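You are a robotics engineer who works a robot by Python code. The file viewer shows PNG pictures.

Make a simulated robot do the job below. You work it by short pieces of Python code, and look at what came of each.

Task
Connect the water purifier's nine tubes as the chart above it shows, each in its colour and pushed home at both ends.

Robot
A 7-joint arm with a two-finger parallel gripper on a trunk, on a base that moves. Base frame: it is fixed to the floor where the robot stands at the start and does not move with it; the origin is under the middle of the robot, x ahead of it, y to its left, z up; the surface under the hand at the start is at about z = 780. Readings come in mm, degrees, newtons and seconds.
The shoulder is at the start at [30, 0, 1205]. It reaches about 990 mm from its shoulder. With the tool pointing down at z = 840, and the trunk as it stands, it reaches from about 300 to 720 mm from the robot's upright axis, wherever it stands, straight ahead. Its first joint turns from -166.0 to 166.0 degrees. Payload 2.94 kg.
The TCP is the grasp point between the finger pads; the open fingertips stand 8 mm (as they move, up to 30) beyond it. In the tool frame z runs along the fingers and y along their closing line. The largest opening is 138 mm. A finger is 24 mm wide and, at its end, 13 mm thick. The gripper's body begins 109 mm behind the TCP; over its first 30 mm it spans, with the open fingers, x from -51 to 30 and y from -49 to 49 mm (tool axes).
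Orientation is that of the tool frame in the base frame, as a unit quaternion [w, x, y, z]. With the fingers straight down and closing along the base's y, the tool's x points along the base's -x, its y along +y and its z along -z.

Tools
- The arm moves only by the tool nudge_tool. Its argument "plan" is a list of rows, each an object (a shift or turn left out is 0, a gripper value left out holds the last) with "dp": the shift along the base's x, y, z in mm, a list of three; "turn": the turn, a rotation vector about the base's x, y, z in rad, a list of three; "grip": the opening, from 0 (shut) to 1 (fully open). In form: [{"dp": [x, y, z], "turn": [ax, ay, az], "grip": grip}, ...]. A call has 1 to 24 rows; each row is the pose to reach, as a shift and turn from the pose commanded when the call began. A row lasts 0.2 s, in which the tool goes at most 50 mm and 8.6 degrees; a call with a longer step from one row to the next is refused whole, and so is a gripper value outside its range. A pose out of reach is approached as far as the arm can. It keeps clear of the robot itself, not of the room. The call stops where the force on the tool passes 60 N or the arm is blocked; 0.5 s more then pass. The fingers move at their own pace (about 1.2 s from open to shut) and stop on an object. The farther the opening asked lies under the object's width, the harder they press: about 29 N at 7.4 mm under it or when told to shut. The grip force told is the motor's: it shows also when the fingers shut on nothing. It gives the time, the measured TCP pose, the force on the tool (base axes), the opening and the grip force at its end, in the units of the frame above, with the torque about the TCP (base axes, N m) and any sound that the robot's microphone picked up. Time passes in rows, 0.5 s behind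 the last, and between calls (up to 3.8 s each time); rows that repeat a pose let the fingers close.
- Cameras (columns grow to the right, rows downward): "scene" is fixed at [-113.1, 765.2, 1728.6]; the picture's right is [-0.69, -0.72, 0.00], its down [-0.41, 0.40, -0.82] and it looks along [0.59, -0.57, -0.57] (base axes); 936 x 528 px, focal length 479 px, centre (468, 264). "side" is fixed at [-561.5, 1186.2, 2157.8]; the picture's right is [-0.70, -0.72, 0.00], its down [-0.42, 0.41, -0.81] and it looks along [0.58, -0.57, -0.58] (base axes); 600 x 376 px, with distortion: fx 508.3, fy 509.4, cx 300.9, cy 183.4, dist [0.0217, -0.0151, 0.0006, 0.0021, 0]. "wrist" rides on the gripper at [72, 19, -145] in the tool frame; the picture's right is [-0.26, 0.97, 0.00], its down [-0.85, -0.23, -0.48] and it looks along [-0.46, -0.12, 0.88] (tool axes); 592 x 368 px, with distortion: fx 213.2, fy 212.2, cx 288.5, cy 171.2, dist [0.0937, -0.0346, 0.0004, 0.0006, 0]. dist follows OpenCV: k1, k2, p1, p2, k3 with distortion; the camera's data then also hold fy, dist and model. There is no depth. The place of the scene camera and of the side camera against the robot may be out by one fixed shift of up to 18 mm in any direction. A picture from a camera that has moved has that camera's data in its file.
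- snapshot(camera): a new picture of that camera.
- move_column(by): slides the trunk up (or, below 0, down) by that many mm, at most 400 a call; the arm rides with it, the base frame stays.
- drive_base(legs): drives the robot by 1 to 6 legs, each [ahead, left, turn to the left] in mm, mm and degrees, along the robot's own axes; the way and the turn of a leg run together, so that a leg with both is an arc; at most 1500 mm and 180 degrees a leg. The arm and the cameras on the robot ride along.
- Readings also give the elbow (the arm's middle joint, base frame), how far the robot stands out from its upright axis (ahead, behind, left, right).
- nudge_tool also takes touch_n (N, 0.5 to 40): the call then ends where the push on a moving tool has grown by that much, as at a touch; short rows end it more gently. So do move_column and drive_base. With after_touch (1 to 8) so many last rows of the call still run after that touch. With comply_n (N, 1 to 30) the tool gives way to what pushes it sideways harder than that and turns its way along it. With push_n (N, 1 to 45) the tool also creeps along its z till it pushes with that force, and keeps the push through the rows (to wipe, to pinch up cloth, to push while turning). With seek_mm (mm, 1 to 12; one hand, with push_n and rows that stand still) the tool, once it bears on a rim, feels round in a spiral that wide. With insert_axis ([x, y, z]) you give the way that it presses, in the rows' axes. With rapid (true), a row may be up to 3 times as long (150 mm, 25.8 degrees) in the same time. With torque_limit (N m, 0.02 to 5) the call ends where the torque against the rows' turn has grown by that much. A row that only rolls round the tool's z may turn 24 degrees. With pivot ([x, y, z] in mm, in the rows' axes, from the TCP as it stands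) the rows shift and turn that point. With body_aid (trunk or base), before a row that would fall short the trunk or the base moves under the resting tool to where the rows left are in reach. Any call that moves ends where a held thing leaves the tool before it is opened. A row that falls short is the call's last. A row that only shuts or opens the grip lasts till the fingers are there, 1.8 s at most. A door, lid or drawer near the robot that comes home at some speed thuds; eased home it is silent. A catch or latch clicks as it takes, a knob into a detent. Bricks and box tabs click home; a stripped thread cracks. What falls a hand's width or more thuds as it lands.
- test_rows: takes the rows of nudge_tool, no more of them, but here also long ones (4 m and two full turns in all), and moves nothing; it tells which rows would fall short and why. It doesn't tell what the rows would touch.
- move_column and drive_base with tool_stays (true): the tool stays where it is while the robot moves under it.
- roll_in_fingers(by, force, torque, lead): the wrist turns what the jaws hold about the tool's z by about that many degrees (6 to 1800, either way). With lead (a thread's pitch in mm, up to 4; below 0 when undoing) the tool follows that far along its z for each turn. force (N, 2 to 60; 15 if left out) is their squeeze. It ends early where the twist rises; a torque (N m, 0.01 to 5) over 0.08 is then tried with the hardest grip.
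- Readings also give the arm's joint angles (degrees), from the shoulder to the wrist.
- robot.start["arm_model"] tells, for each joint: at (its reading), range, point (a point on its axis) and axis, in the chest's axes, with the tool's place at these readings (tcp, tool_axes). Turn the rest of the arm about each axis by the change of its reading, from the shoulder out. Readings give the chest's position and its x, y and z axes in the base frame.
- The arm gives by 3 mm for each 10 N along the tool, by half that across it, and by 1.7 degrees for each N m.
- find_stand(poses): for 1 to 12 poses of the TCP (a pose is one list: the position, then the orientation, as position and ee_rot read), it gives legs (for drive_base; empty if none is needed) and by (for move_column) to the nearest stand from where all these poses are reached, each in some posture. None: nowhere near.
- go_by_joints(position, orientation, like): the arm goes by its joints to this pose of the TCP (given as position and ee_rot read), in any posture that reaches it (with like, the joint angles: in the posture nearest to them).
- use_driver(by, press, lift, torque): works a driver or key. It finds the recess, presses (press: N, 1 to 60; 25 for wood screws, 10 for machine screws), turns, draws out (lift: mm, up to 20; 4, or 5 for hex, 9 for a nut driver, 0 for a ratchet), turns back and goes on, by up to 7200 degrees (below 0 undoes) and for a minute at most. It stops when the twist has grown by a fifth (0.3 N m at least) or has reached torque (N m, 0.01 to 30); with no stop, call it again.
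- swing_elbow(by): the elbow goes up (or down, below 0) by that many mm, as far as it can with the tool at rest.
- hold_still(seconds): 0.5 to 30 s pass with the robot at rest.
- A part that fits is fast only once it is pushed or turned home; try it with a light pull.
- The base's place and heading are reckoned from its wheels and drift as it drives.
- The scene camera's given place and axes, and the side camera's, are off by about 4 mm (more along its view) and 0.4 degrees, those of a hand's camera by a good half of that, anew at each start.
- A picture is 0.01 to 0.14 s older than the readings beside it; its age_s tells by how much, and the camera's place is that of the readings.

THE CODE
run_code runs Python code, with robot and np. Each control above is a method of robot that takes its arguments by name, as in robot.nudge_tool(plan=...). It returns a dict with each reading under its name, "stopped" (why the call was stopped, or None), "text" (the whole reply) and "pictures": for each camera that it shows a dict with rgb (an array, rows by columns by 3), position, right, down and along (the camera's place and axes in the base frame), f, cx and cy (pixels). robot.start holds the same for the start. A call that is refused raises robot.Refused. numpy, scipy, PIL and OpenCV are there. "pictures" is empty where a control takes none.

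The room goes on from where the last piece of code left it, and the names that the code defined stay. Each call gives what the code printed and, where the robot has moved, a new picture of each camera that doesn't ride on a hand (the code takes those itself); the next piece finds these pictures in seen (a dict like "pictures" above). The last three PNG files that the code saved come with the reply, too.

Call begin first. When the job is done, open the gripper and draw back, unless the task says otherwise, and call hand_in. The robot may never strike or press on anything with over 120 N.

Request:
begin()

```text
The code runs in /workdir/runs/start0.
clock: 0.0
position: [423.3, 92.3, 1311.1]
ee_rot: [-0.001, 0.0, 1.0, 0.0]
force: [0.3, -1.1, 0.9]
torque: [0.03, -0.02, -0.02]
finger_gap: 138.1
gripper_force: 0.1
joint angles: [-12.8, 2.8, 0.4, 89.5, 0.0, 87.7, 13.2]
elbow: [81.1, 10.8, 1563.1]
trunk travel left (down, up): [-425.0, 29.0]
robot x, y, heading: [-0.4, 0.2, -0.0]
stands out: [473.0, 283.0, 283.0, 283.0]
chest position: [-0.4, -1.2, 1205.1]
chest axes: [[1.0, 0.0, 0.0], [0.0, 1.0, 0.0], [0.0, 0.0, 1.0]]
at 0 s; pictures: scene, side
```

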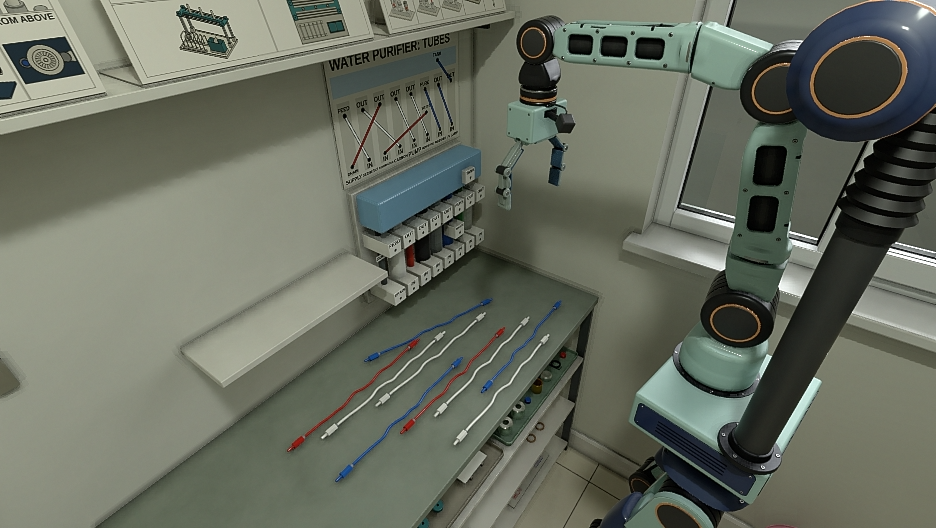

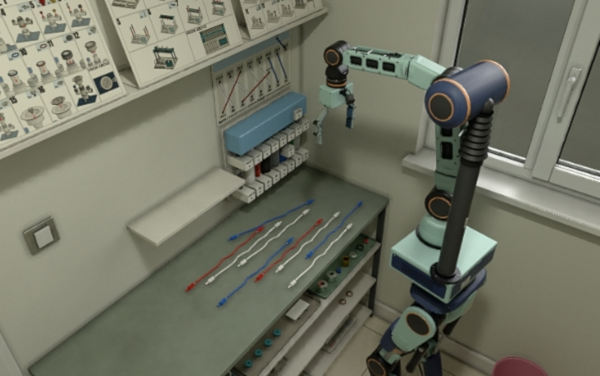

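```python
import numpy as np, cv2, json
from PIL import Image
print({k:v for k,v in robot.start.items() if k not in('pictures','text')})
r=robot.snapshot(camera='wrist')
print(r['text'])
p=r['pictures']['wrist']
print({k:v for k,v in p.items() if k!='rgb'})
Image.fromarray(p['rgb']).save('w.png')
s=robot.start['pictures']['scene']
print({k:v for k,v in s.items() if k!='rgb'})
im=Image.fromarray(s['rgb']).crop((310,20,510,320)).resize((800,1200),Image.LANCZOS); im.save('s.png')
```

```text
{'stopped': None, 'clock': 0.0, 'position': [423.3, 92.3, 1311.1], 'ee_rot': [-0.001, 0.0, 1.0, 0.0], 'force': [0.3, -1.1, 0.9], 'torque': [0.03, -0.02, -0.02], 'finger_gap': 138.1, 'gripper_force': 0.1, 'joint angles': [-12.8, 2.8, 0.4, 89.5, 0.0, 87.7, 13.2], 'elbow': [81.1, 10.8, 1563.1], 'trunk travel left (down, up)': [-425.0, 29.0], 'robot x, y, heading': [-0.4, 0.2, -0.0], 'stands out': [473.0, 283.0, 283.0, 283.0], 'chest position': [-0.4, -1.2, 1205.1], 'chest axes': [[1.0, 0.0, 0.0], [0.0, 1.0, 0.0], [0.0, 0.0, 1.0]], 'arm_model': {'at': [-12.79, 2.83, 0.41, 89.46, -0.03, 87.7, 13.2], 'range': [[-164.0, 164.0], [-84.0, 118.0], [-147.0, 147.0], [2.0, 147.0], [-164.0, 164.0], [-115.0, 115.0], [-172.0, 172.0]], 'point': [[30.0, 0.0, -140.0], [30.0, 0.0, 0.0], [35.2, 1.2, 107.9], [80.6, 11.7, 357.9], [190.9, 37.6, 387.6], [422.4, 91.9, 378.0], [422.4, 91.9, 308.0]], 'axis': [[0.0, 0.0, -1.0], [-0.2213, 0.9752, 0.0], [0.0482, 0.0109, 0.9988], [-0.2283, 0.9736, 0.0004], [0.9728, 0.2281, -0.0401], [-0.2283, 0.9736, -0.0001], [0.0001, -0.0001, -1.0]], 'slides': [False, False, False, False, False, False, False], 'tcp': [422.5, 91.9, 106.0], 'tool_axes': [[-1.0, 0.0, -0.0001], [0.0, 1.0, -0.0001], [0.0001, -0.0001, -1.0]]}}
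taken
{'position': array([ 350.7,  112.1, 1455.2]), 'right': array([ 2.618e-01,  9.651e-01, -1.000e-04]), 'down': array([ 0.8488, -0.2302,  0.4759]), 'along': array([ 0.4592, -0.1248, -0.8796]), 'f': 213.2, 'cx': 288.5, 'cy': 171.2, 'fy': 212.2, 'dist': array([ 0.0937, -0.0346,  0.0004,  0.0006,  0.    ]), 'model': 'radial', 'age_s': 0.09}
{'position': array([-113.1,  765.2, 1728.6]), 'right': array([-0.6941, -0.7199,  0.    ]), 'down': array([-0.4103,  0.3956, -0.8217]), 'along': array([ 0.5915, -0.5703, -0.5699]), 'f': 479.4, 'cx': 468.0, 'cy': 264.0, 'age_s': 0.095}
at 0 s; pictures: w.png, s.png
```

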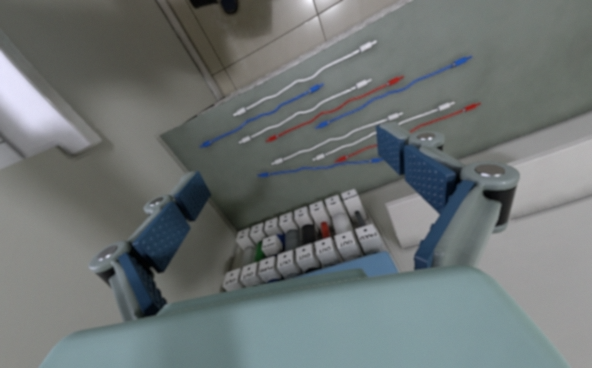

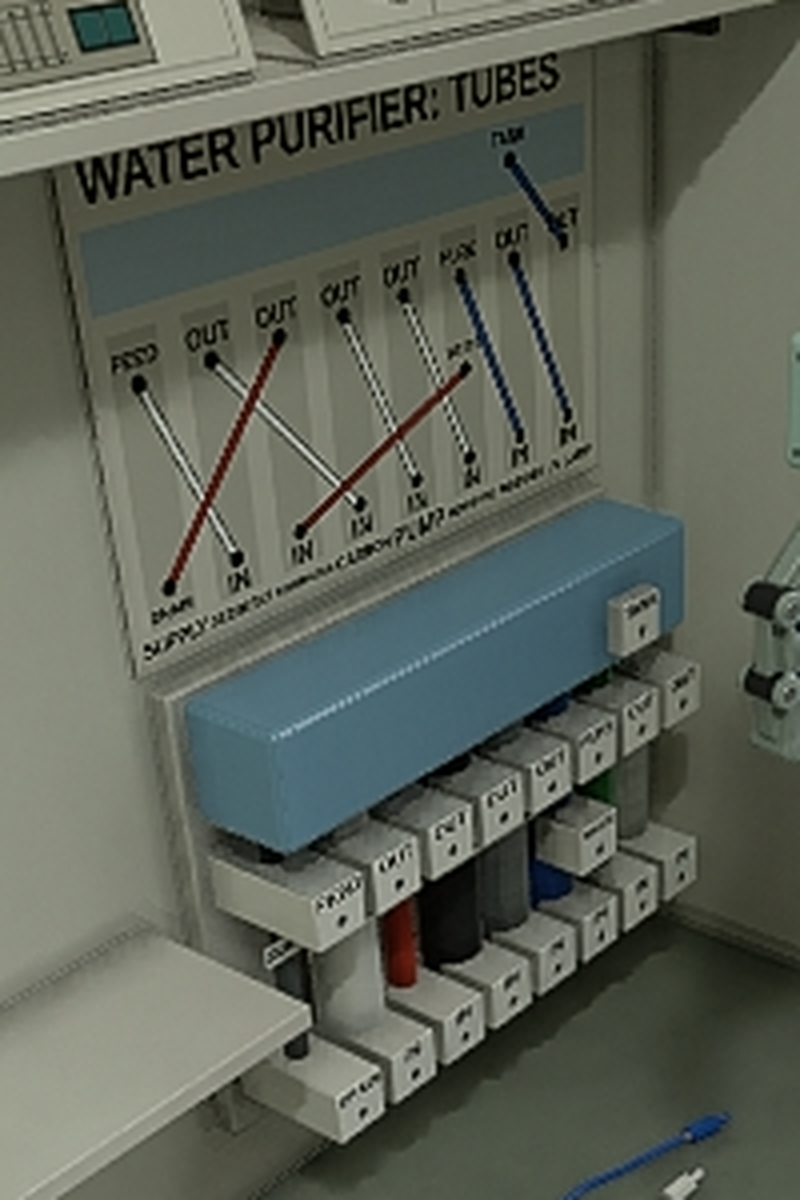

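```python
from scipy.spatial.transform import Rotation as Rot
def q2R(q): return Rot.from_quat([q[1],q[2],q[3],q[0]]).as_matrix()
def R2q(R):
    q=Rot.from_matrix(R).as_quat(); return [float(q[3]),float(q[0]),float(q[1]),float(q[2])]
def camK(c):
    return np.array([[c['f'],0,c['cx']],[0,c.get('fy',c['f']),c['cy']],[0,0,1.]]), np.array(c.get('dist',np.zeros(5)),float)
def camR(c): return np.array([c['right'],c['down'],c['along']],float)
def ray(c,uv):
    K,d=camK(c)
    n=cv2.undistortPointsIter(np.array([[uv]],float),K,d,None,None,(cv2.TERM_CRITERIA_COUNT|cv2.TERM_CRITERIA_EPS,50,1e-8))[0,0]
    v=camR(c).T@np.array([n[0],n[1],1.]); return np.array(c['position'],float), v/np.linalg.norm(v)
def proj(c,P):
    K,d=camK(c); P=np.atleast_2d(np.array(P,float))
    Q=(P-np.array(c['position']))@camR(c).T
    return cv2.projectPoints(Q,np.zeros(3),np.zeros(3),K,d)[0][:,0]
def onplane(c,uv,ax,val):
    o,v=ray(c,uv); return o+v*(val-o[ax])/v[ax]
def tri(obs):
    A=np.zeros((3,3));b=np.zeros(3)
    rs=[ray(c,uv) for c,uv in obs]
    for o,v in rs:
        M=np.eye(3)-np.outer(v,v);A+=M;b+=M@o
    P=np.linalg.solve(A,b)
    return P,[float(np.linalg.norm(np.cross(P-o,v))) for o,v in rs]
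def crop(c,box,sc,name,grid=0):
    a=c['rgb'] if isinstance(c,dict) else c
    im=Image.fromarray(a).crop(box); im=im.resize((int(im.width*sc),int(im.height*sc)),Image.BICUBIC)
    if grid:
        from PIL import ImageDraw
        d=ImageDraw.Draw(im)
        for x in range((box[0]//grid+1)*grid,box[2],grid):
            X=(x-box[0]+.5)*sc; d.line([X,0,X,8],fill=(255,255,0)); d.text((X+2,8),str(x),fill=(255,255,0))
        for y in range((box[1]//grid+1)*grid,box[3],grid):
            Y=(y-box[1]+.5)*sc; d.line([0,Y,8,Y],fill=(255,255,0)); d.text((10,Y-5),str(y),fill=(255,255,0))
    im.save(name)
np.set_printoptions(precision=1,suppress=True,linewidth=160)
S0=robot.start['pictures']['scene']; W0=p
crop(S0,(270,280,590,500),4,'a.png',20)
crop(W0,(180,20,500,310),4,'b.png',20)
for uv in [(289,450),(419,340),(322,438),(444,332),(377,405),(485,312),(365,361),(492,300),(336,481),(460,358),(402,434),(504,328),(435,417),(528,317),(482,392),(560,300),(455,445),(548,335),(599,297),(478,250)]:
    print(uv,onplane(S0,uv,2,785))
print(tri([(S0,(395,249)),(W0,(372,241))]))
```

```text
(289, 450) [621.1 608.  785. ]
(419, 340) [692.  180.3 785. ]
(322, 438) [597.7 539.7 785. ]
(444, 332) [667.7 107.9 785. ]
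(377, 405) [587.5 396.3 785. ]
(485, 312) [647.7 -39.6 785. ]
(365, 361) [729.8 335.1 785. ]
(492, 300) [672.6 -96.3 785. ]
(336, 481) [484.9 571.8 785. ]
(460, 358) [561.5 144.7 785. ]
(402, 434) [480.2 402.7 785. ]
(504, 328) [559.8 -28.4 785. ]
(435, 417) [463.3 317.9 785. ]
(528, 317) [ 542.8 -115.5  785. ]
(482, 392) [438.8 184.5 785. ]
(560, 300) [ 525.6 -248.8  785. ]
(455, 445) [375.1 334.8 785. ]
(548, 335) [453.  -96.9 785. ]
(599, 297) [ 449.6 -349.1  785. ]
(478, 250) [ 905.  -266.5  785. ]
(array([ 754. ,  195.5, 1083.1]), [15.249272993026697, 15.249272993026732])
at 0 s; pictures: a.png, b.png
```

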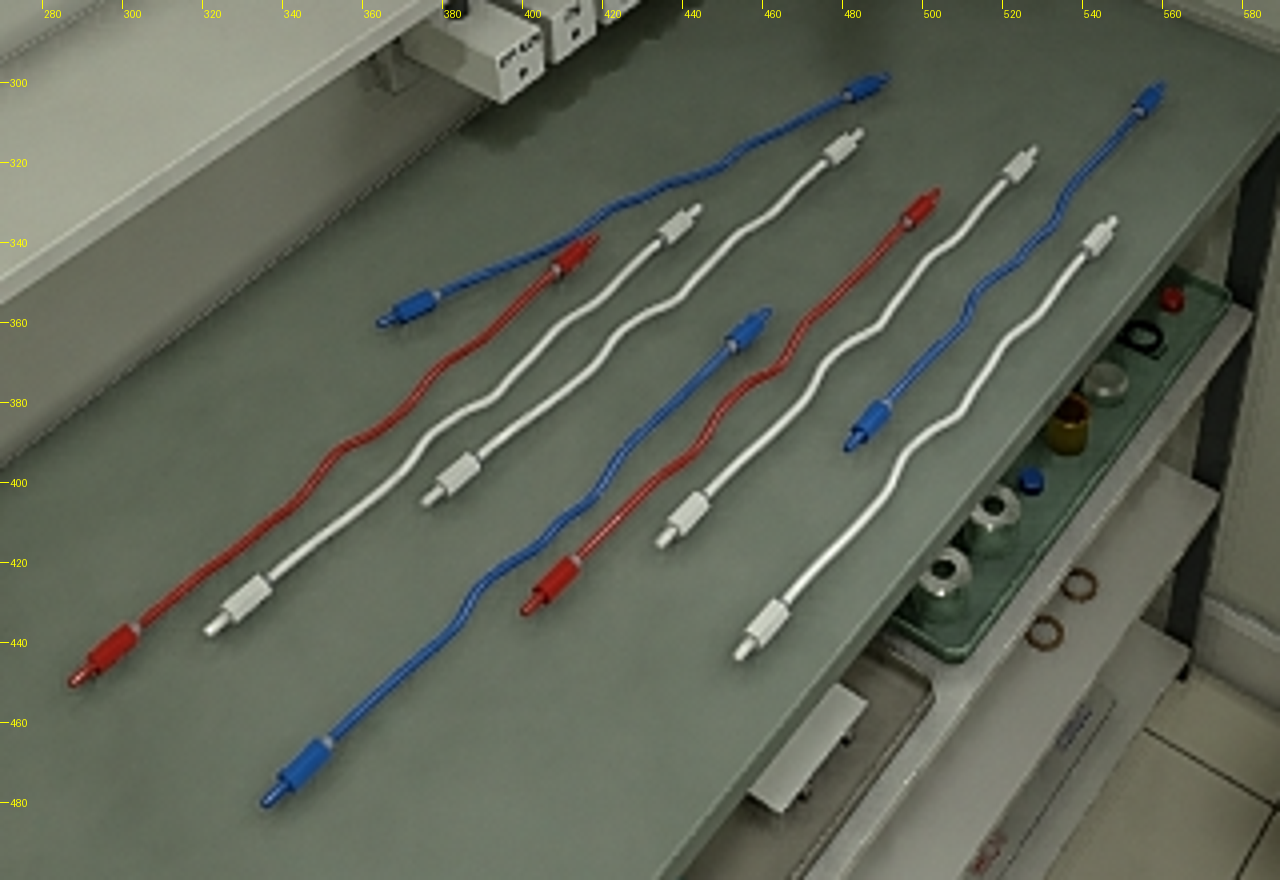

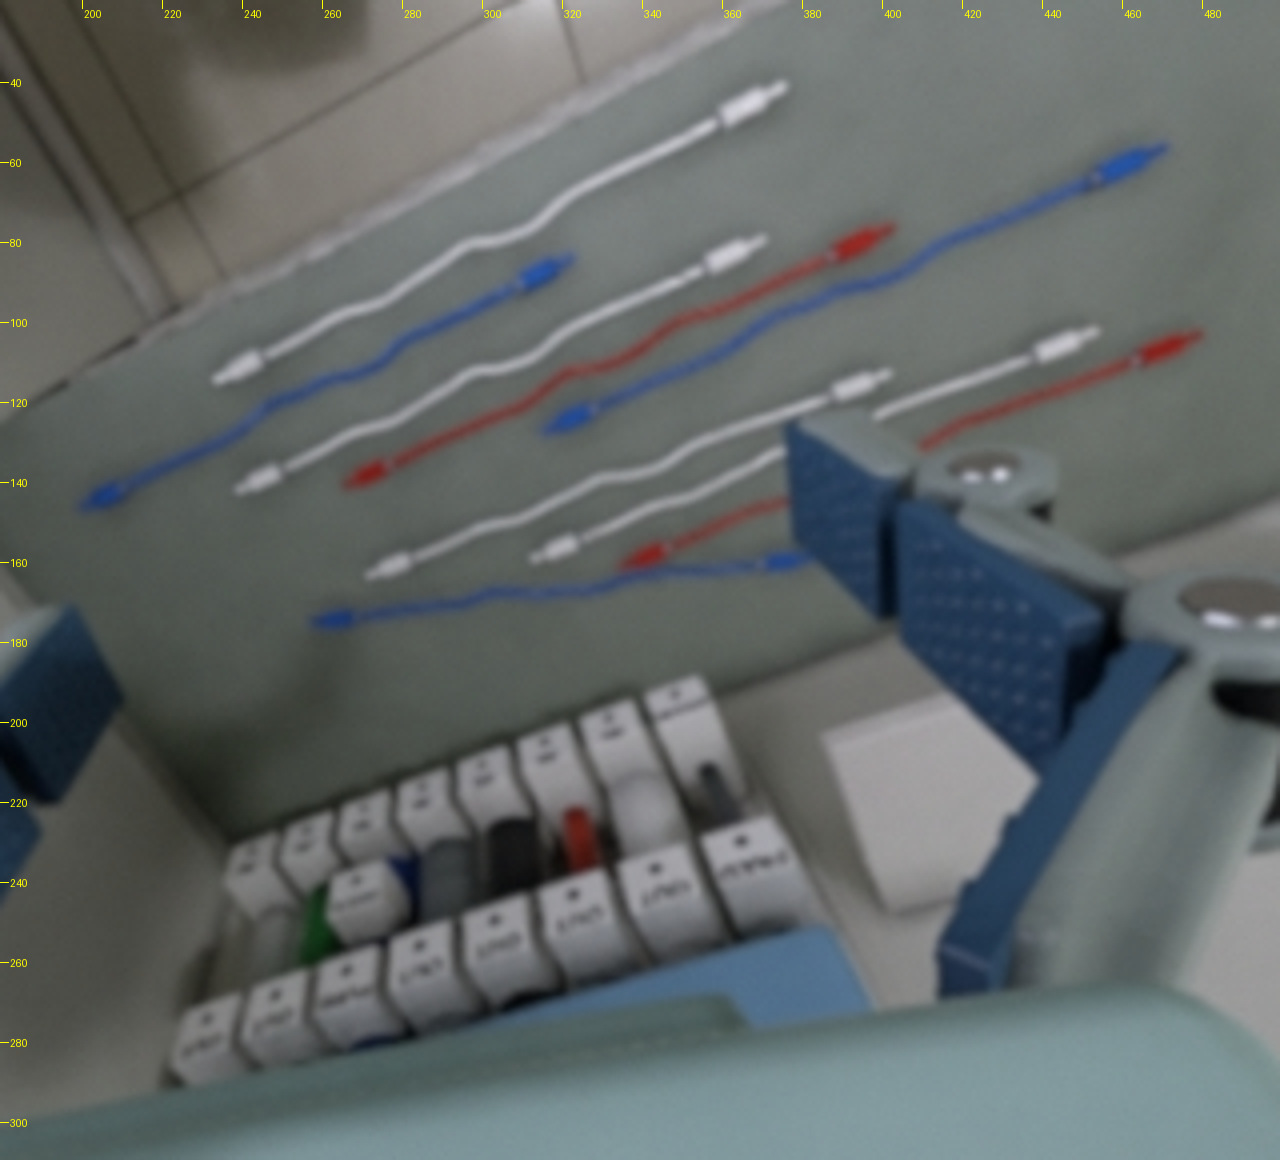

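```python
sp={'T1':(342,919),'T2':(400,884),'T3':(452,850),'T4':(503,819),'T5':(552,790),'T6':(597,762),'T7':(640,735),'T8':(681,709),
'B1':(363,1112),'B2':(416,1074),'B3':(466,1039),'B4':(514,1006),'B5':(558,974),'B6':(601,944),'B7':(641,916),'B8':(680,889),'W':(600,855),'K':(642,632)}
wp={'T1':(741,841),'T2':(656,868),'T3':(573,894),'T4':(494,920),'T5':(419,946),'T6':(346,971),'T7':(276,995),'T8':(207,1019),
'B1':(675,694),'B2':(608,719),'B3':(545,743),'B4':(483,766),'B5':(422,789),'B6':(364,811),'B7':(307,833),'B8':(253,855),'W':(357,880)}
sp={k:(310+v[0]/4-.5,20+v[1]/4-.5) for k,v in sp.items()}
wp={k:(180+v[0]/4-.5,20+v[1]/4-.5) for k,v in wp.items()}
for k in wp: 
    P,e=tri([(S0,sp[k]),(W0,wp[k])]); print(k,P,np.array(e))
crop(S0,(320,20,480,200),7,'a.png',0)
crop(robot.start['pictures']['side'],(0,0,330,260),4,'b.png',0)
crop(S0,(0,0,520,140),3,'c.png',0)
```

```text
T1 [ 752.   190.  1067.1] [1.8 1.8]
T2 [ 759.1  138.2 1068.3] [2.5 2.5]
T3 [ 769.6   85.6 1067.4] [2.2 2.2]
T4 [ 779.    32.9 1066.8] [2.7 2.7]
T5 [ 787.3  -19.2 1067. ] [3.8 3.8]
T6 [ 797.5  -72.  1066. ] [4.1 4.1]
T7 [ 806.  -123.5 1066.3] [4.3 4.3]
T8 [ 815.5 -176.1 1066. ] [4.5 4.5]
B1 [752.7 189.7 910.4] [2.8 2.8]
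B2 [762.4 136.7 909.9] [3.5 3.5]
B3 [771.6  84.6 909.6] [4.6 4.6]
B4 [781.4  31.5 908.1] [5.5 5.5]
B5 [794.  -23.2 904.5] [5.8 5.8]
B6 [804.7 -77.  902.3] [6.6 6.6]
B7 [ 818.6 -133.1  897.1] [7.3 7.3]
B8 [ 830.2 -187.5  894.6] [8.6 8.6]
W [797.1 -72.1 987.7] [5. 5.]
at 0 s; pictures: a.png, b.png, c.png
```

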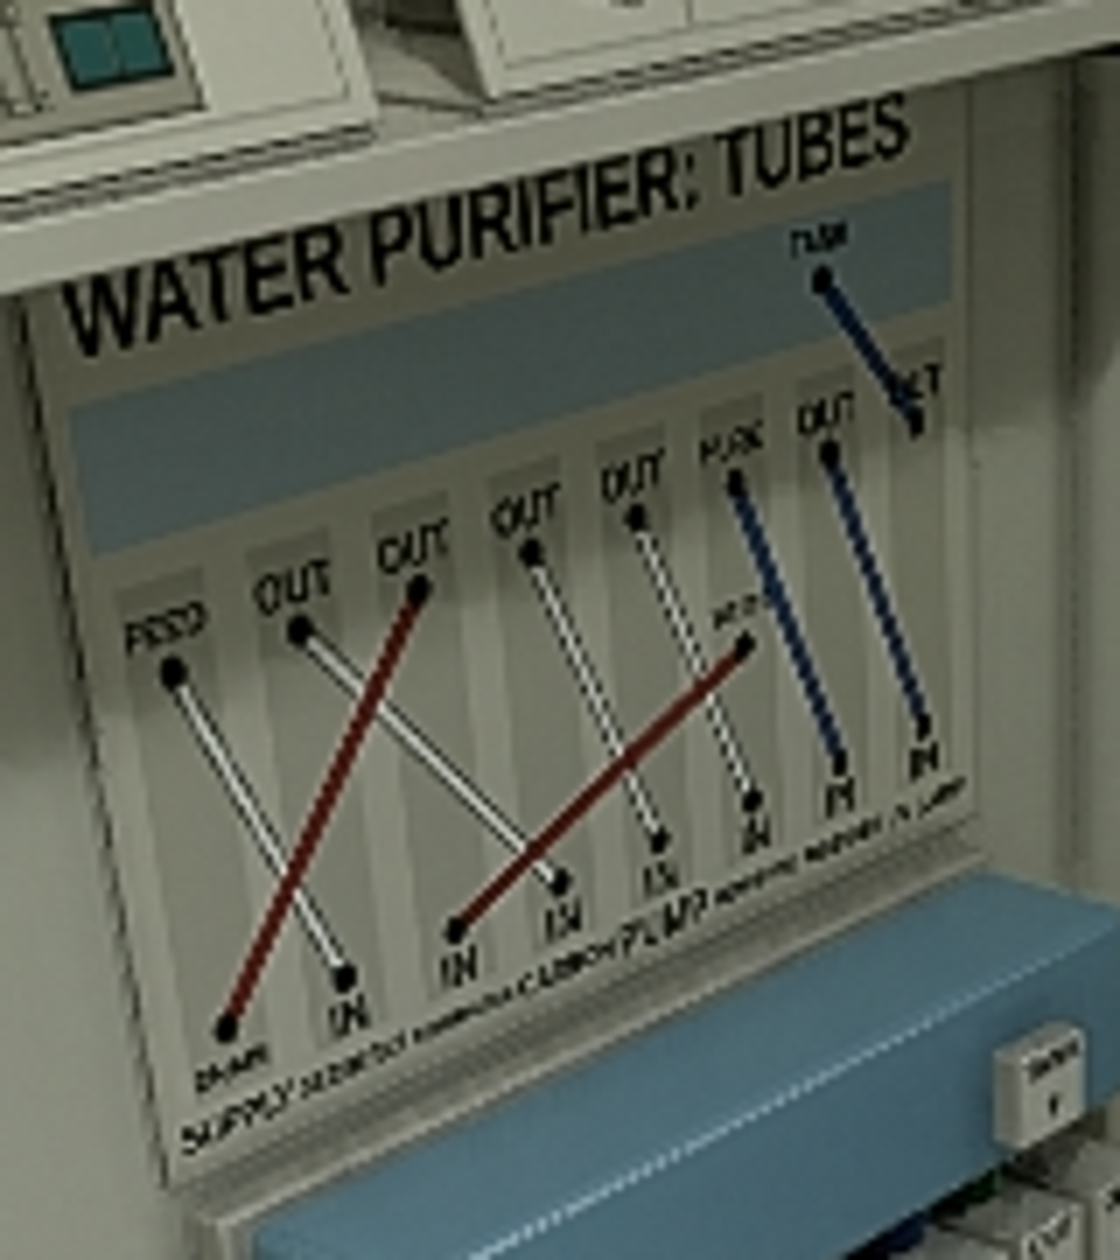

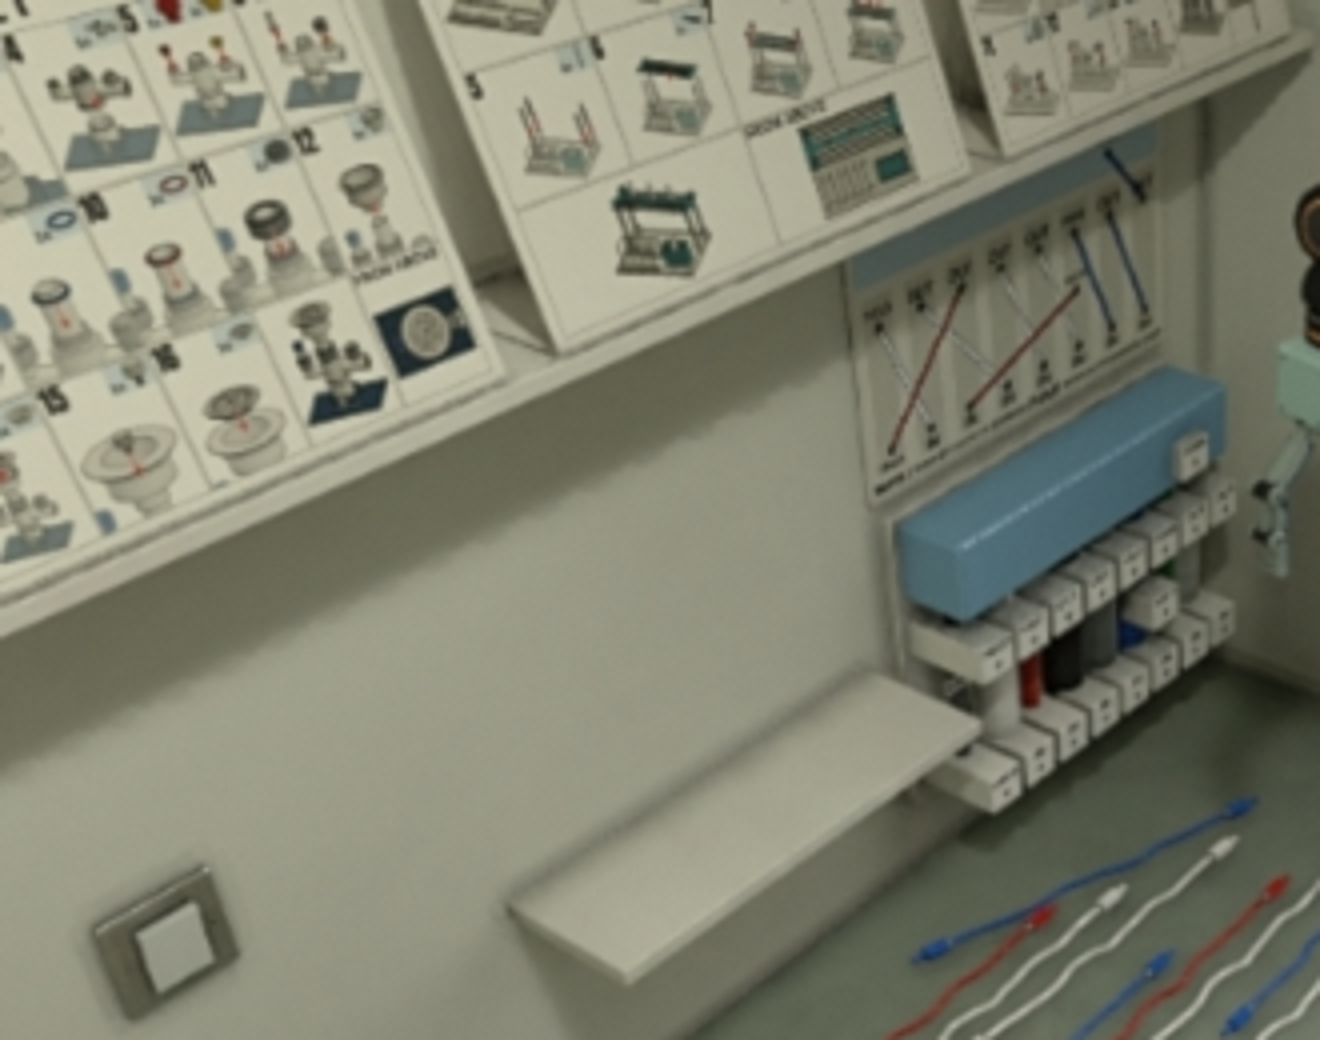

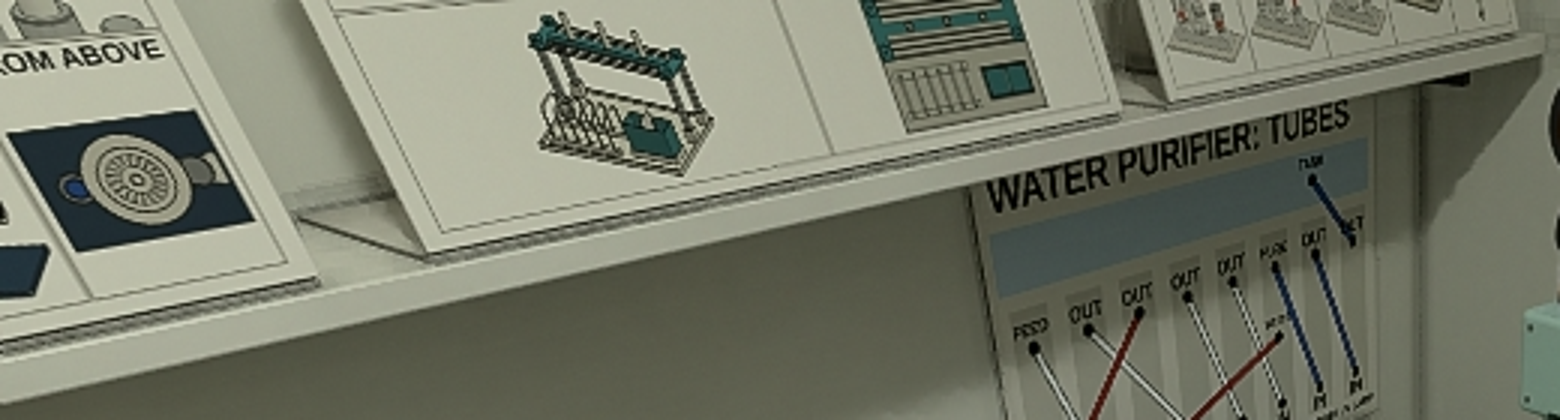

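```python
R0=np.diag([-1.,1,-1])
def Rz(d): return Rot.from_euler('z',d,degrees=True).as_matrix()
def Ry(d): return Rot.from_euler('y',d,degrees=True).as_matrix()
def Rx(d): return Rot.from_euler('x',d,degrees=True).as_matrix()
def ori(yaw,tilt,roll=0): return Rz(yaw)@Rx(roll)@Ry(-tilt)@R0
ST={'r':robot.start,'p':np.array(robot.start['position']),'R':q2R(robot.start['ee_rot'])}
def upd(r):
    ST['r']=r; return r
def pos(): return np.array(ST['r']['position'],float)
def rot(): return q2R(ST['r']['ee_rot'])
def brief(r=None):
    r=r or ST['r']
    print('pos',r['position'],'F',r['force'],'gap',r['finger_gap'],'gf',r['gripper_force'],'q',r['joint angles'],'stop',r['stopped'], {k:r[k] for k in r if 'sound' in k or 'heard' in k})
def path_rows(p0,Ra,wps,step=40,astep=7):
    out=[];pa=p0;Rc=Ra
    for (pb,Rb) in wps:
        pb=np.array(pb,float)
        rv=Rot.from_matrix(Rb@Rc.T).as_rotvec()
        n=max(1,int(np.ceil(np.linalg.norm(pb-pa)/step)),int(np.ceil(np.degrees(np.linalg.norm(rv))/astep)))
        for i in range(1,n+1):
            out.append((pa+(pb-pa)*i/n,Rot.from_rotvec(rv*i/n).as_matrix()@Rc))
        pa=pb;Rc=Rb
    return out
def mkplan(poses,p0,Ra,grip=None):
    pl=[]
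    for p_,R_ in poses:
        d={'dp':[float(x) for x in p_-p0],'turn':[float(x) for x in Rot.from_matrix(R_@Ra.T).as_rotvec()]}
        if grip is not None: d['grip']=float(grip)
        pl.append(d)
    return pl
def go(wps,step=40,astep=7,grip=None,quiet=False,**kw):
    "ST p,R = commanded pose"
    poses=path_rows(ST['p'],ST['R'],wps,step,astep)
    while poses:
        ch=poses[:20];poses=poses[20:]
        r=upd(robot.nudge_tool(plan=mkplan(ch,ST['p'],ST['R'],grip),**kw))
        if r['stopped']:
            ST['p']=pos();ST['R']=rot();print('STOPPED',r['stopped']);break
        ST['p'],ST['R']=ch[-1]
        e=np.linalg.norm(pos()-ST['p']);ea=np.degrees(Rot.from_matrix(rot()@ST['R'].T).magnitude())
        if e>6 or ea>2.5:
            print('OFF',e,ea,r['text']); break
    if not quiet: brief(r)
    return r
def mv(p_,R_=None,**kw): return go([(np.array(p_,float),ST['R'] if R_ is None else R_)],**kw)
def test(wps):
    r=robot.test_rows(plan=mkplan([(np.array(a,float),b) for a,b in wps],ST['p'],ST['R'])); print(r['text']); return r
def snap(cam='wrist'): return robot.snapshot(camera=cam)['pictures'][cam]
test([([580,20,1050],ori(10,50))])
for uv in [(130,110),(510,17),(0,132)]:
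    print(ray(S0,uv))
```

```text
every row is in reach
(array([-113.1,  765.2, 1728.6]), array([ 1. , -0.2, -0.2]))
(array([-113.1,  765.2, 1728.6]), array([ 0.7, -0.7, -0.1]))
(array([-113.1,  765.2, 1728.6]), array([ 1. ,  0. , -0.2]))
at 0 s; pictures: scene, side
```

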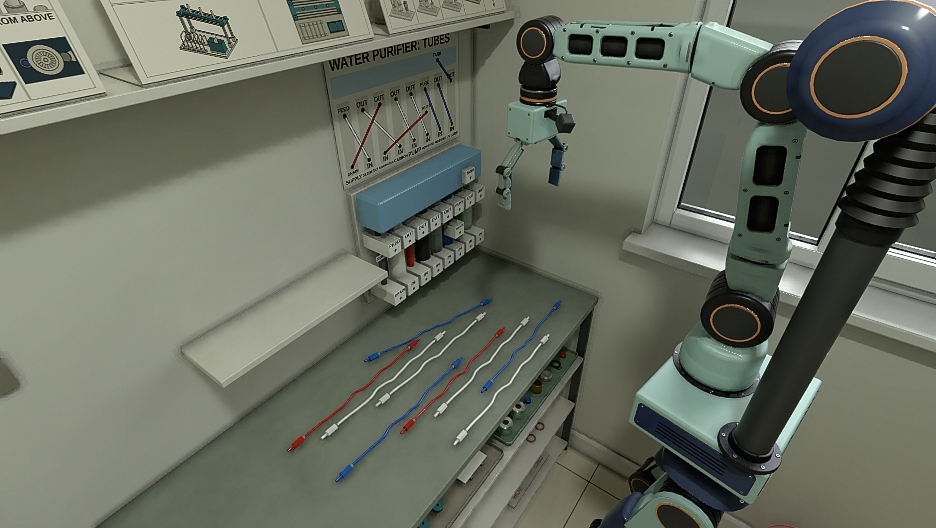

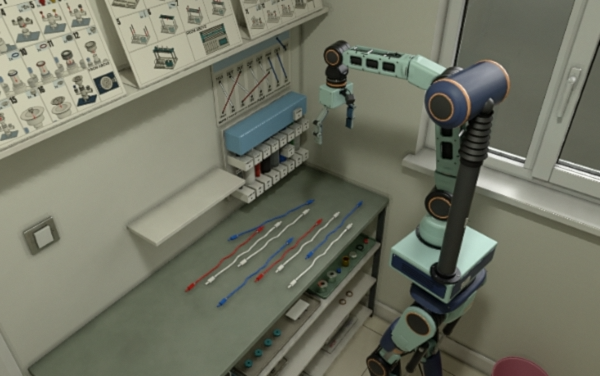

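```python
ST['R']=R0.copy()
mv([560,10,1330],ori(10,60))
c=snap(); V=[c]
Image.fromarray(c['rgb']).rotate(180).resize((1480,920),Image.BICUBIC).save('a.png')
mv([640,10,1050],ori(10,55))
c=snap(); V.append(c)
Image.fromarray(c['rgb']).rotate(180).resize((1480,920),Image.BICUBIC).save('b.png')
print(ST['r']['text'])
```

```text
pos [558.8, 11.7, 1329.7] F [0.1, 0.2, -0.6] gap 138.1 gf 0.1 q [-43.5, -16.5, -41.1, 123.5, 1.7, 9.8, -14.4] stop None {}
pos [639.7, 9.8, 1050.7] F [0.6, 0.2, 0.4] gap 138.1 gf 0.1 q [-134.0, -40.2, -130.7, 124.7, 12.5, -27.0, -43.1] stop None {}
clock: 5.2
position: [639.7, 9.8, 1050.7]
ee_rot: [0.462, -0.08, 0.882, 0.043]
force: [0.6, 0.2, 0.4]
torque: [0.01, 0.04, -0.04]
finger_gap: 138.1
gripper_force: 0.1
joint angles: [-134.0, -40.2, -130.7, 124.7, 12.5, -27.0, -43.1]
elbow: [222.9, -162.8, 1465.1]
joints allow a turn about the tool's z of: [280.0, -150.0]
trunk travel left (down, up): [-425.0, 29.0]
robot x, y, heading: [-0.4, 0.2, -0.0]
stands out: [666.0, 283.0, 283.0, 283.0]
chest position: [-0.8, -0.8, 1205.6]
chest axes: [[1.0, 0.0, 0.0004], [0.0, 1.0, -0.0004], [-0.0004, 0.0004, 1.0]]
at 5 s; pictures: scene, side, a.png, b.png
```

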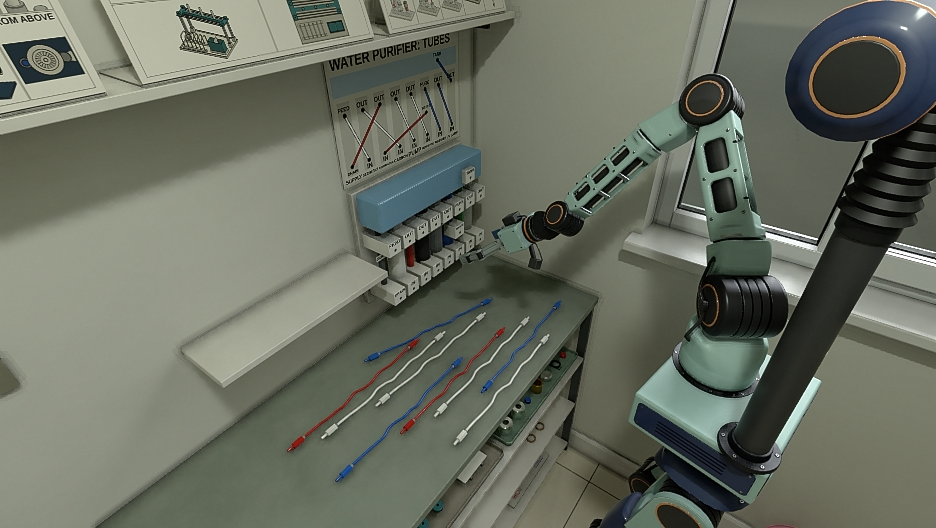

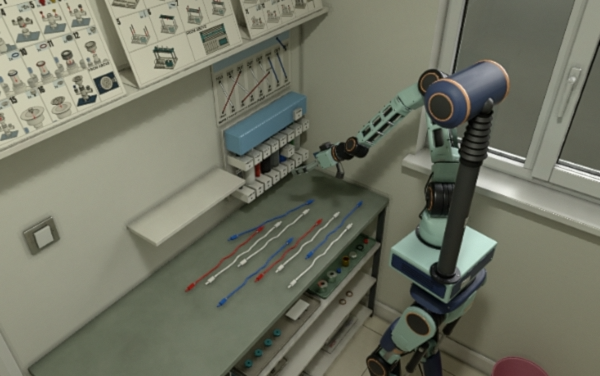

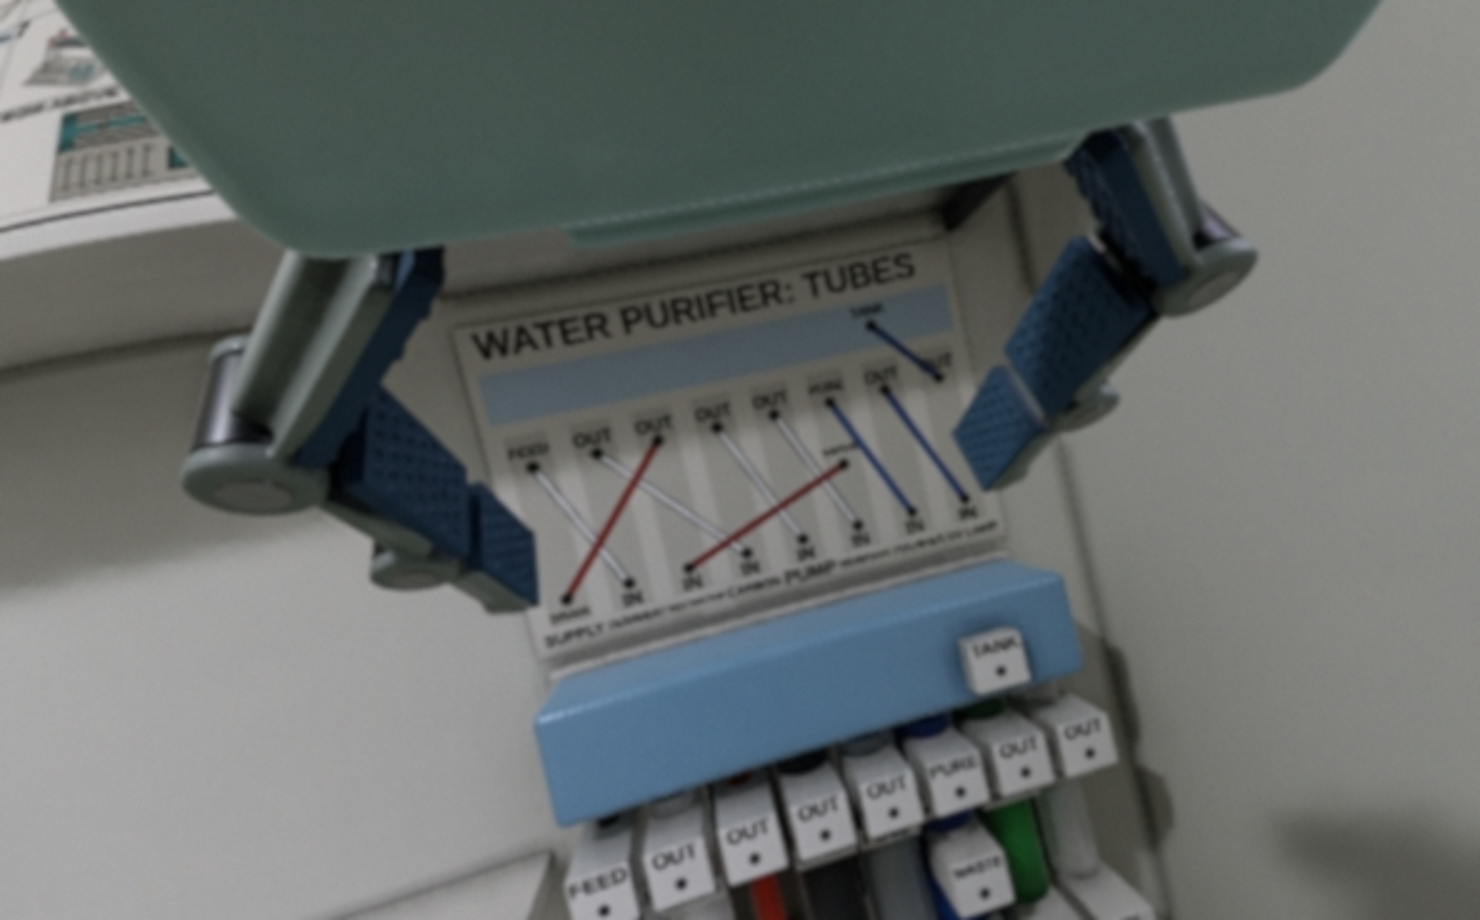

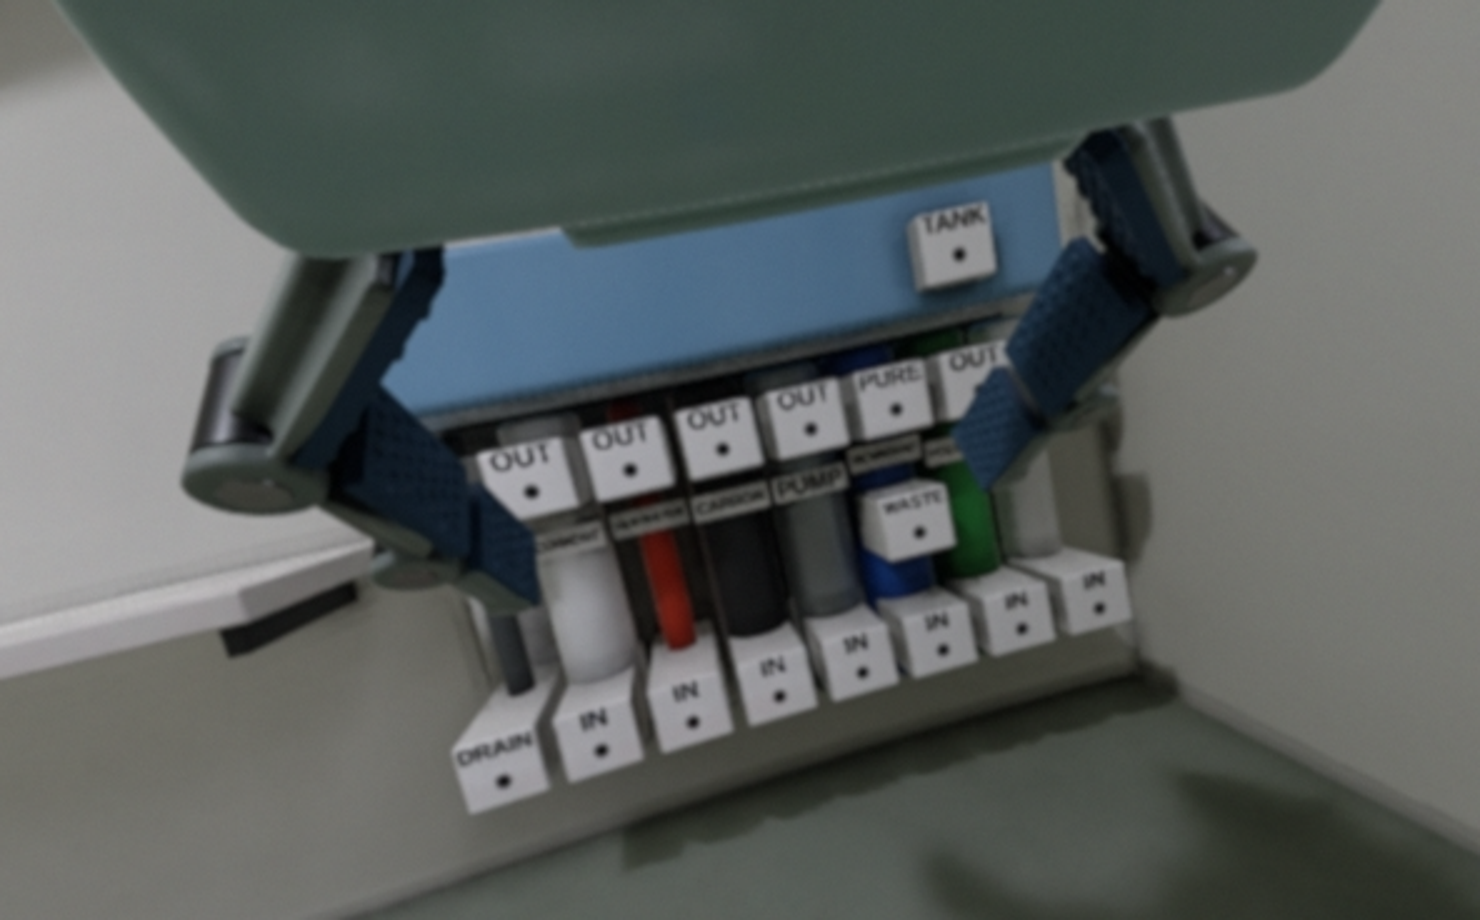

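```python
AM=robot.start['arm_model']
A_at=np.array(AM['at']);A_pt=np.array(AM['point']);A_ax=np.array(AM['axis']);A_ax/=np.linalg.norm(A_ax,axis=1)[:,None]
A_rg=np.array(AM['range']);A_tcp=np.array(AM['tcp']);A_R=np.array(AM['tool_axes']).T
def fk(q,chest=None,allp=False):
    if chest is None: chest=np.array(ST['r']['chest position'])
    R=np.eye(3);t=np.zeros(3);pts=[]
    for i in range(7):
        pts.append(R@A_pt[i]+t+chest)
        Ri=Rot.from_rotvec(A_ax[i]*np.radians(q[i]-A_at[i])).as_matrix()
        t=R@(A_pt[i]-Ri@A_pt[i])+t; R=R@Ri
    P=R@A_tcp+t+chest
    return (P,R@A_R,np.array(pts)) if allp else (P,R@A_R)
from scipy.optimize import least_squares
def ik(P,R,q0,chest=None,w=(1,0,1,0,0,0,0),qp=None):
    q0=np.clip(np.array(q0,float),A_rg[:,0]+1,A_rg[:,1]-1); qp=np.zeros(7) if qp is None else np.array(qp)
    def f(q):
        p_,R_=fk(q,chest)
        return np.r_[p_-P,Rot.from_matrix(R_@R.T).as_rotvec()*300,0.003*np.array(w)*(q-qp)]
    s=least_squares(f,q0,bounds=(A_rg[:,0],A_rg[:,1]))
    return s.x,float(np.linalg.norm(s.fun[:6]))
print(fk(ST['r']['joint angles'])[0])
for dz in (0,-150,-220,-300):
    ch=np.array([0,0,1205+dz])
    print(dz)
    for P,R in [((730,185,925),ori(10,40)),((795,-180,925),ori(10,40)),((730,185,1085),ori(10,40)),((795,-180,1085),ori(10,40)),((785,-125,1165),ori(10,40)),((500,-100,810),ori(-80,40)),((450,0,810),ori(170,40))]:
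        q,e=ik(np.array(P),R,[0,40,0,90,0,40,0],ch); print(P,q,round(e,1))
```

```text
[ 637.7    8.9 1050.7]
0
(730, 185, 925) [-11.   54.    7.6  88.9  70.4  -8.8 -70. ] 0.0
(795, -180, 925) [ 15.2  64.3  -8.1  65.9  64.9  26.5 -80.4] 0.0
(730, 185, 1085) [-11.   37.6   7.6  88.3 -30.2  16.3  31.7] 0.0
(795, -180, 1085) [ 15.2  50.2  -8.1  65.1  43.8  36.  -58.1] 0.0
(785, -125, 1165) [ 11.2  40.9  -6.4  68.2  33.3  38.  -45.3] 0.0
(500, -100, 810) [ -5.4  60.9   4.6 105.8 -78.6  45.1 160.7] 0.0
(450, 0, 810) [   6.5   73.3    6.1   69.7   -1.2   76.9 -172. ] 0.0
-150
(730, 185, 925) [-11.   38.5   7.6  88.7 -32.6  15.2  34. ] 0.0
(795, -180, 925) [ 15.2  50.8  -8.1  65.6  45.   35.1 -59.4] 0.0
(730, 185, 1085) [-11.3  29.    7.5  76.7 -13.7  35.3  15. ] 0.0
(795, -180, 1085) [ 16.3  44.8  -7.2  49.9  30.3  52.9 -41.3] 0.0
(785, -125, 1165) [ 12.6  40.   -5.4  45.1  22.9  59.6 -31. ] 0.0
(500, -100, 810) [ -5.5  39.2   4.6 113.4 -64.2  49.1 142.3] 0.0
(450, 0, 810) [   6.3   55.2    5.4   78.2    0.9   86.4 -172. ] 0.0
-220
(730, 185, 925) [-11.1  33.3   7.6  85.  -20.6  23.2  22.1] 0.0
(795, -180, 925) [ 15.5  46.8  -7.9  61.1  37.6  41.7 -50.8] 0.0
(730, 185, 1085) [-11.8  28.    7.3  66.8 -11.   46.   11.8] 0.0
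(795, -180, 1085) [ 17.8  47.8  -5.5  32.7  25.4  65.4 -33.8] 0.0
(785, -125, 1165) [ 14.7  51.8  -2.2  11.   18.   80.  -22.6] 3.0
(500, -100, 810) [ -5.5  30.1   4.6 113.5 -57.1  53.3 132.1] 0.0
(450, 0, 810) [   6.    48.4    4.8   78.2    1.9   93.1 -172. ] 0.0
-300
(730, 185, 925) [-11.3  29.3   7.5  77.8 -14.2  33.9  15.5] 0.0
(795, -180, 925) [ 16.2  44.8  -7.3  51.5  31.   51.4 -42.3] 0.0
(730, 185, 1085) [-13.   30.4   6.6  49.6  -9.3  60.5   9.1] 0.0
(795, -180, 1085) [ 19.6  53.    0.6  11.   18.3  77.9 -26.6] 19.2
(785, -125, 1165) [ 14.9  46.8  -0.1  11.   15.9  80.3 -21. ] 37.3
(500, -100, 810) [ -5.5  21.4   4.6 110.8 -50.3  59.8 120.9] 0.0
(450, 0, 810) [   5.2   42.1    3.7   75.4    3.   102.2 -172. ] 0.0
at 5 s; pictures: none, as the robot has not moved
```

```python
mv([470,60,1200],ori(10,15))
def byj(P,R,q0=(0,30,0,95,0,40,0)):
    q,e=ik(np.array(P,float),R,q0); print('like',q,e)
    r=upd(robot.go_by_joints(position=[float(x) for x in P],orientation=R2q(R),like=[float(x) for x in q]))
    ST['p']=np.array(P,float);ST['R']=R; brief(r); return r
byj([470,60,1200],ori(10,15))
r=upd(robot.move_column(by=-150)); brief(r); print(r['text'])
ST['p']=pos();ST['R']=rot()
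```

```text
pos [468.8, 62.0, 1200.0] F [0.1, 0.3, 0.7] gap 138.1 gf 0.1 q [-113.3, -41.7, -74.9, 112.1, 129.9, -71.6, -138.8] stop None {}
like [ -3.8   0.5   3.8 111.9   0.8  52.6  -2.8] 7.059261478483653e-06
pos [469.3, 59.9, 1200.3] F [-0.2, -0.8, -0.6] gap 138.1 gf 0.0 q [-36.6, 0.4, -29.5, 111.9, 1.4, 52.6, -3.6] stop None {}
pos [470.3, 59.9, 1051.6] F [0.6, -0.2, -0.4] gap 138.1 gf 0.1 q [-42.4, 0.5, -35.4, 112.0, 1.5, 52.6, -3.9] stop None {}
clock: 15.8
position: [470.3, 59.9, 1051.6]
ee_rot: [0.131, -0.088, 0.987, 0.011]
force: [0.6, -0.2, -0.4]
torque: [0.0, 0.0, -0.02]
finger_gap: 138.1
gripper_force: 0.1
joint angles: [-42.4, 0.5, -35.4, 112.0, 1.5, 52.6, -3.9]
elbow: [64.3, 7.3, 1416.8]
trunk travel left (down, up): [-275.0, 179.0]
robot x, y, heading: [-0.4, 0.2, -0.0]
stands out: [498.0, 283.0, 283.0, 283.0]
chest position: [-0.2, 0.4, 1055.7]
chest axes: [[1.0, 0.0, -0.0001], [0.0, 1.0, 0.0], [0.0001, 0.0, 1.0]]
at 16 s; pictures: scene, side
```

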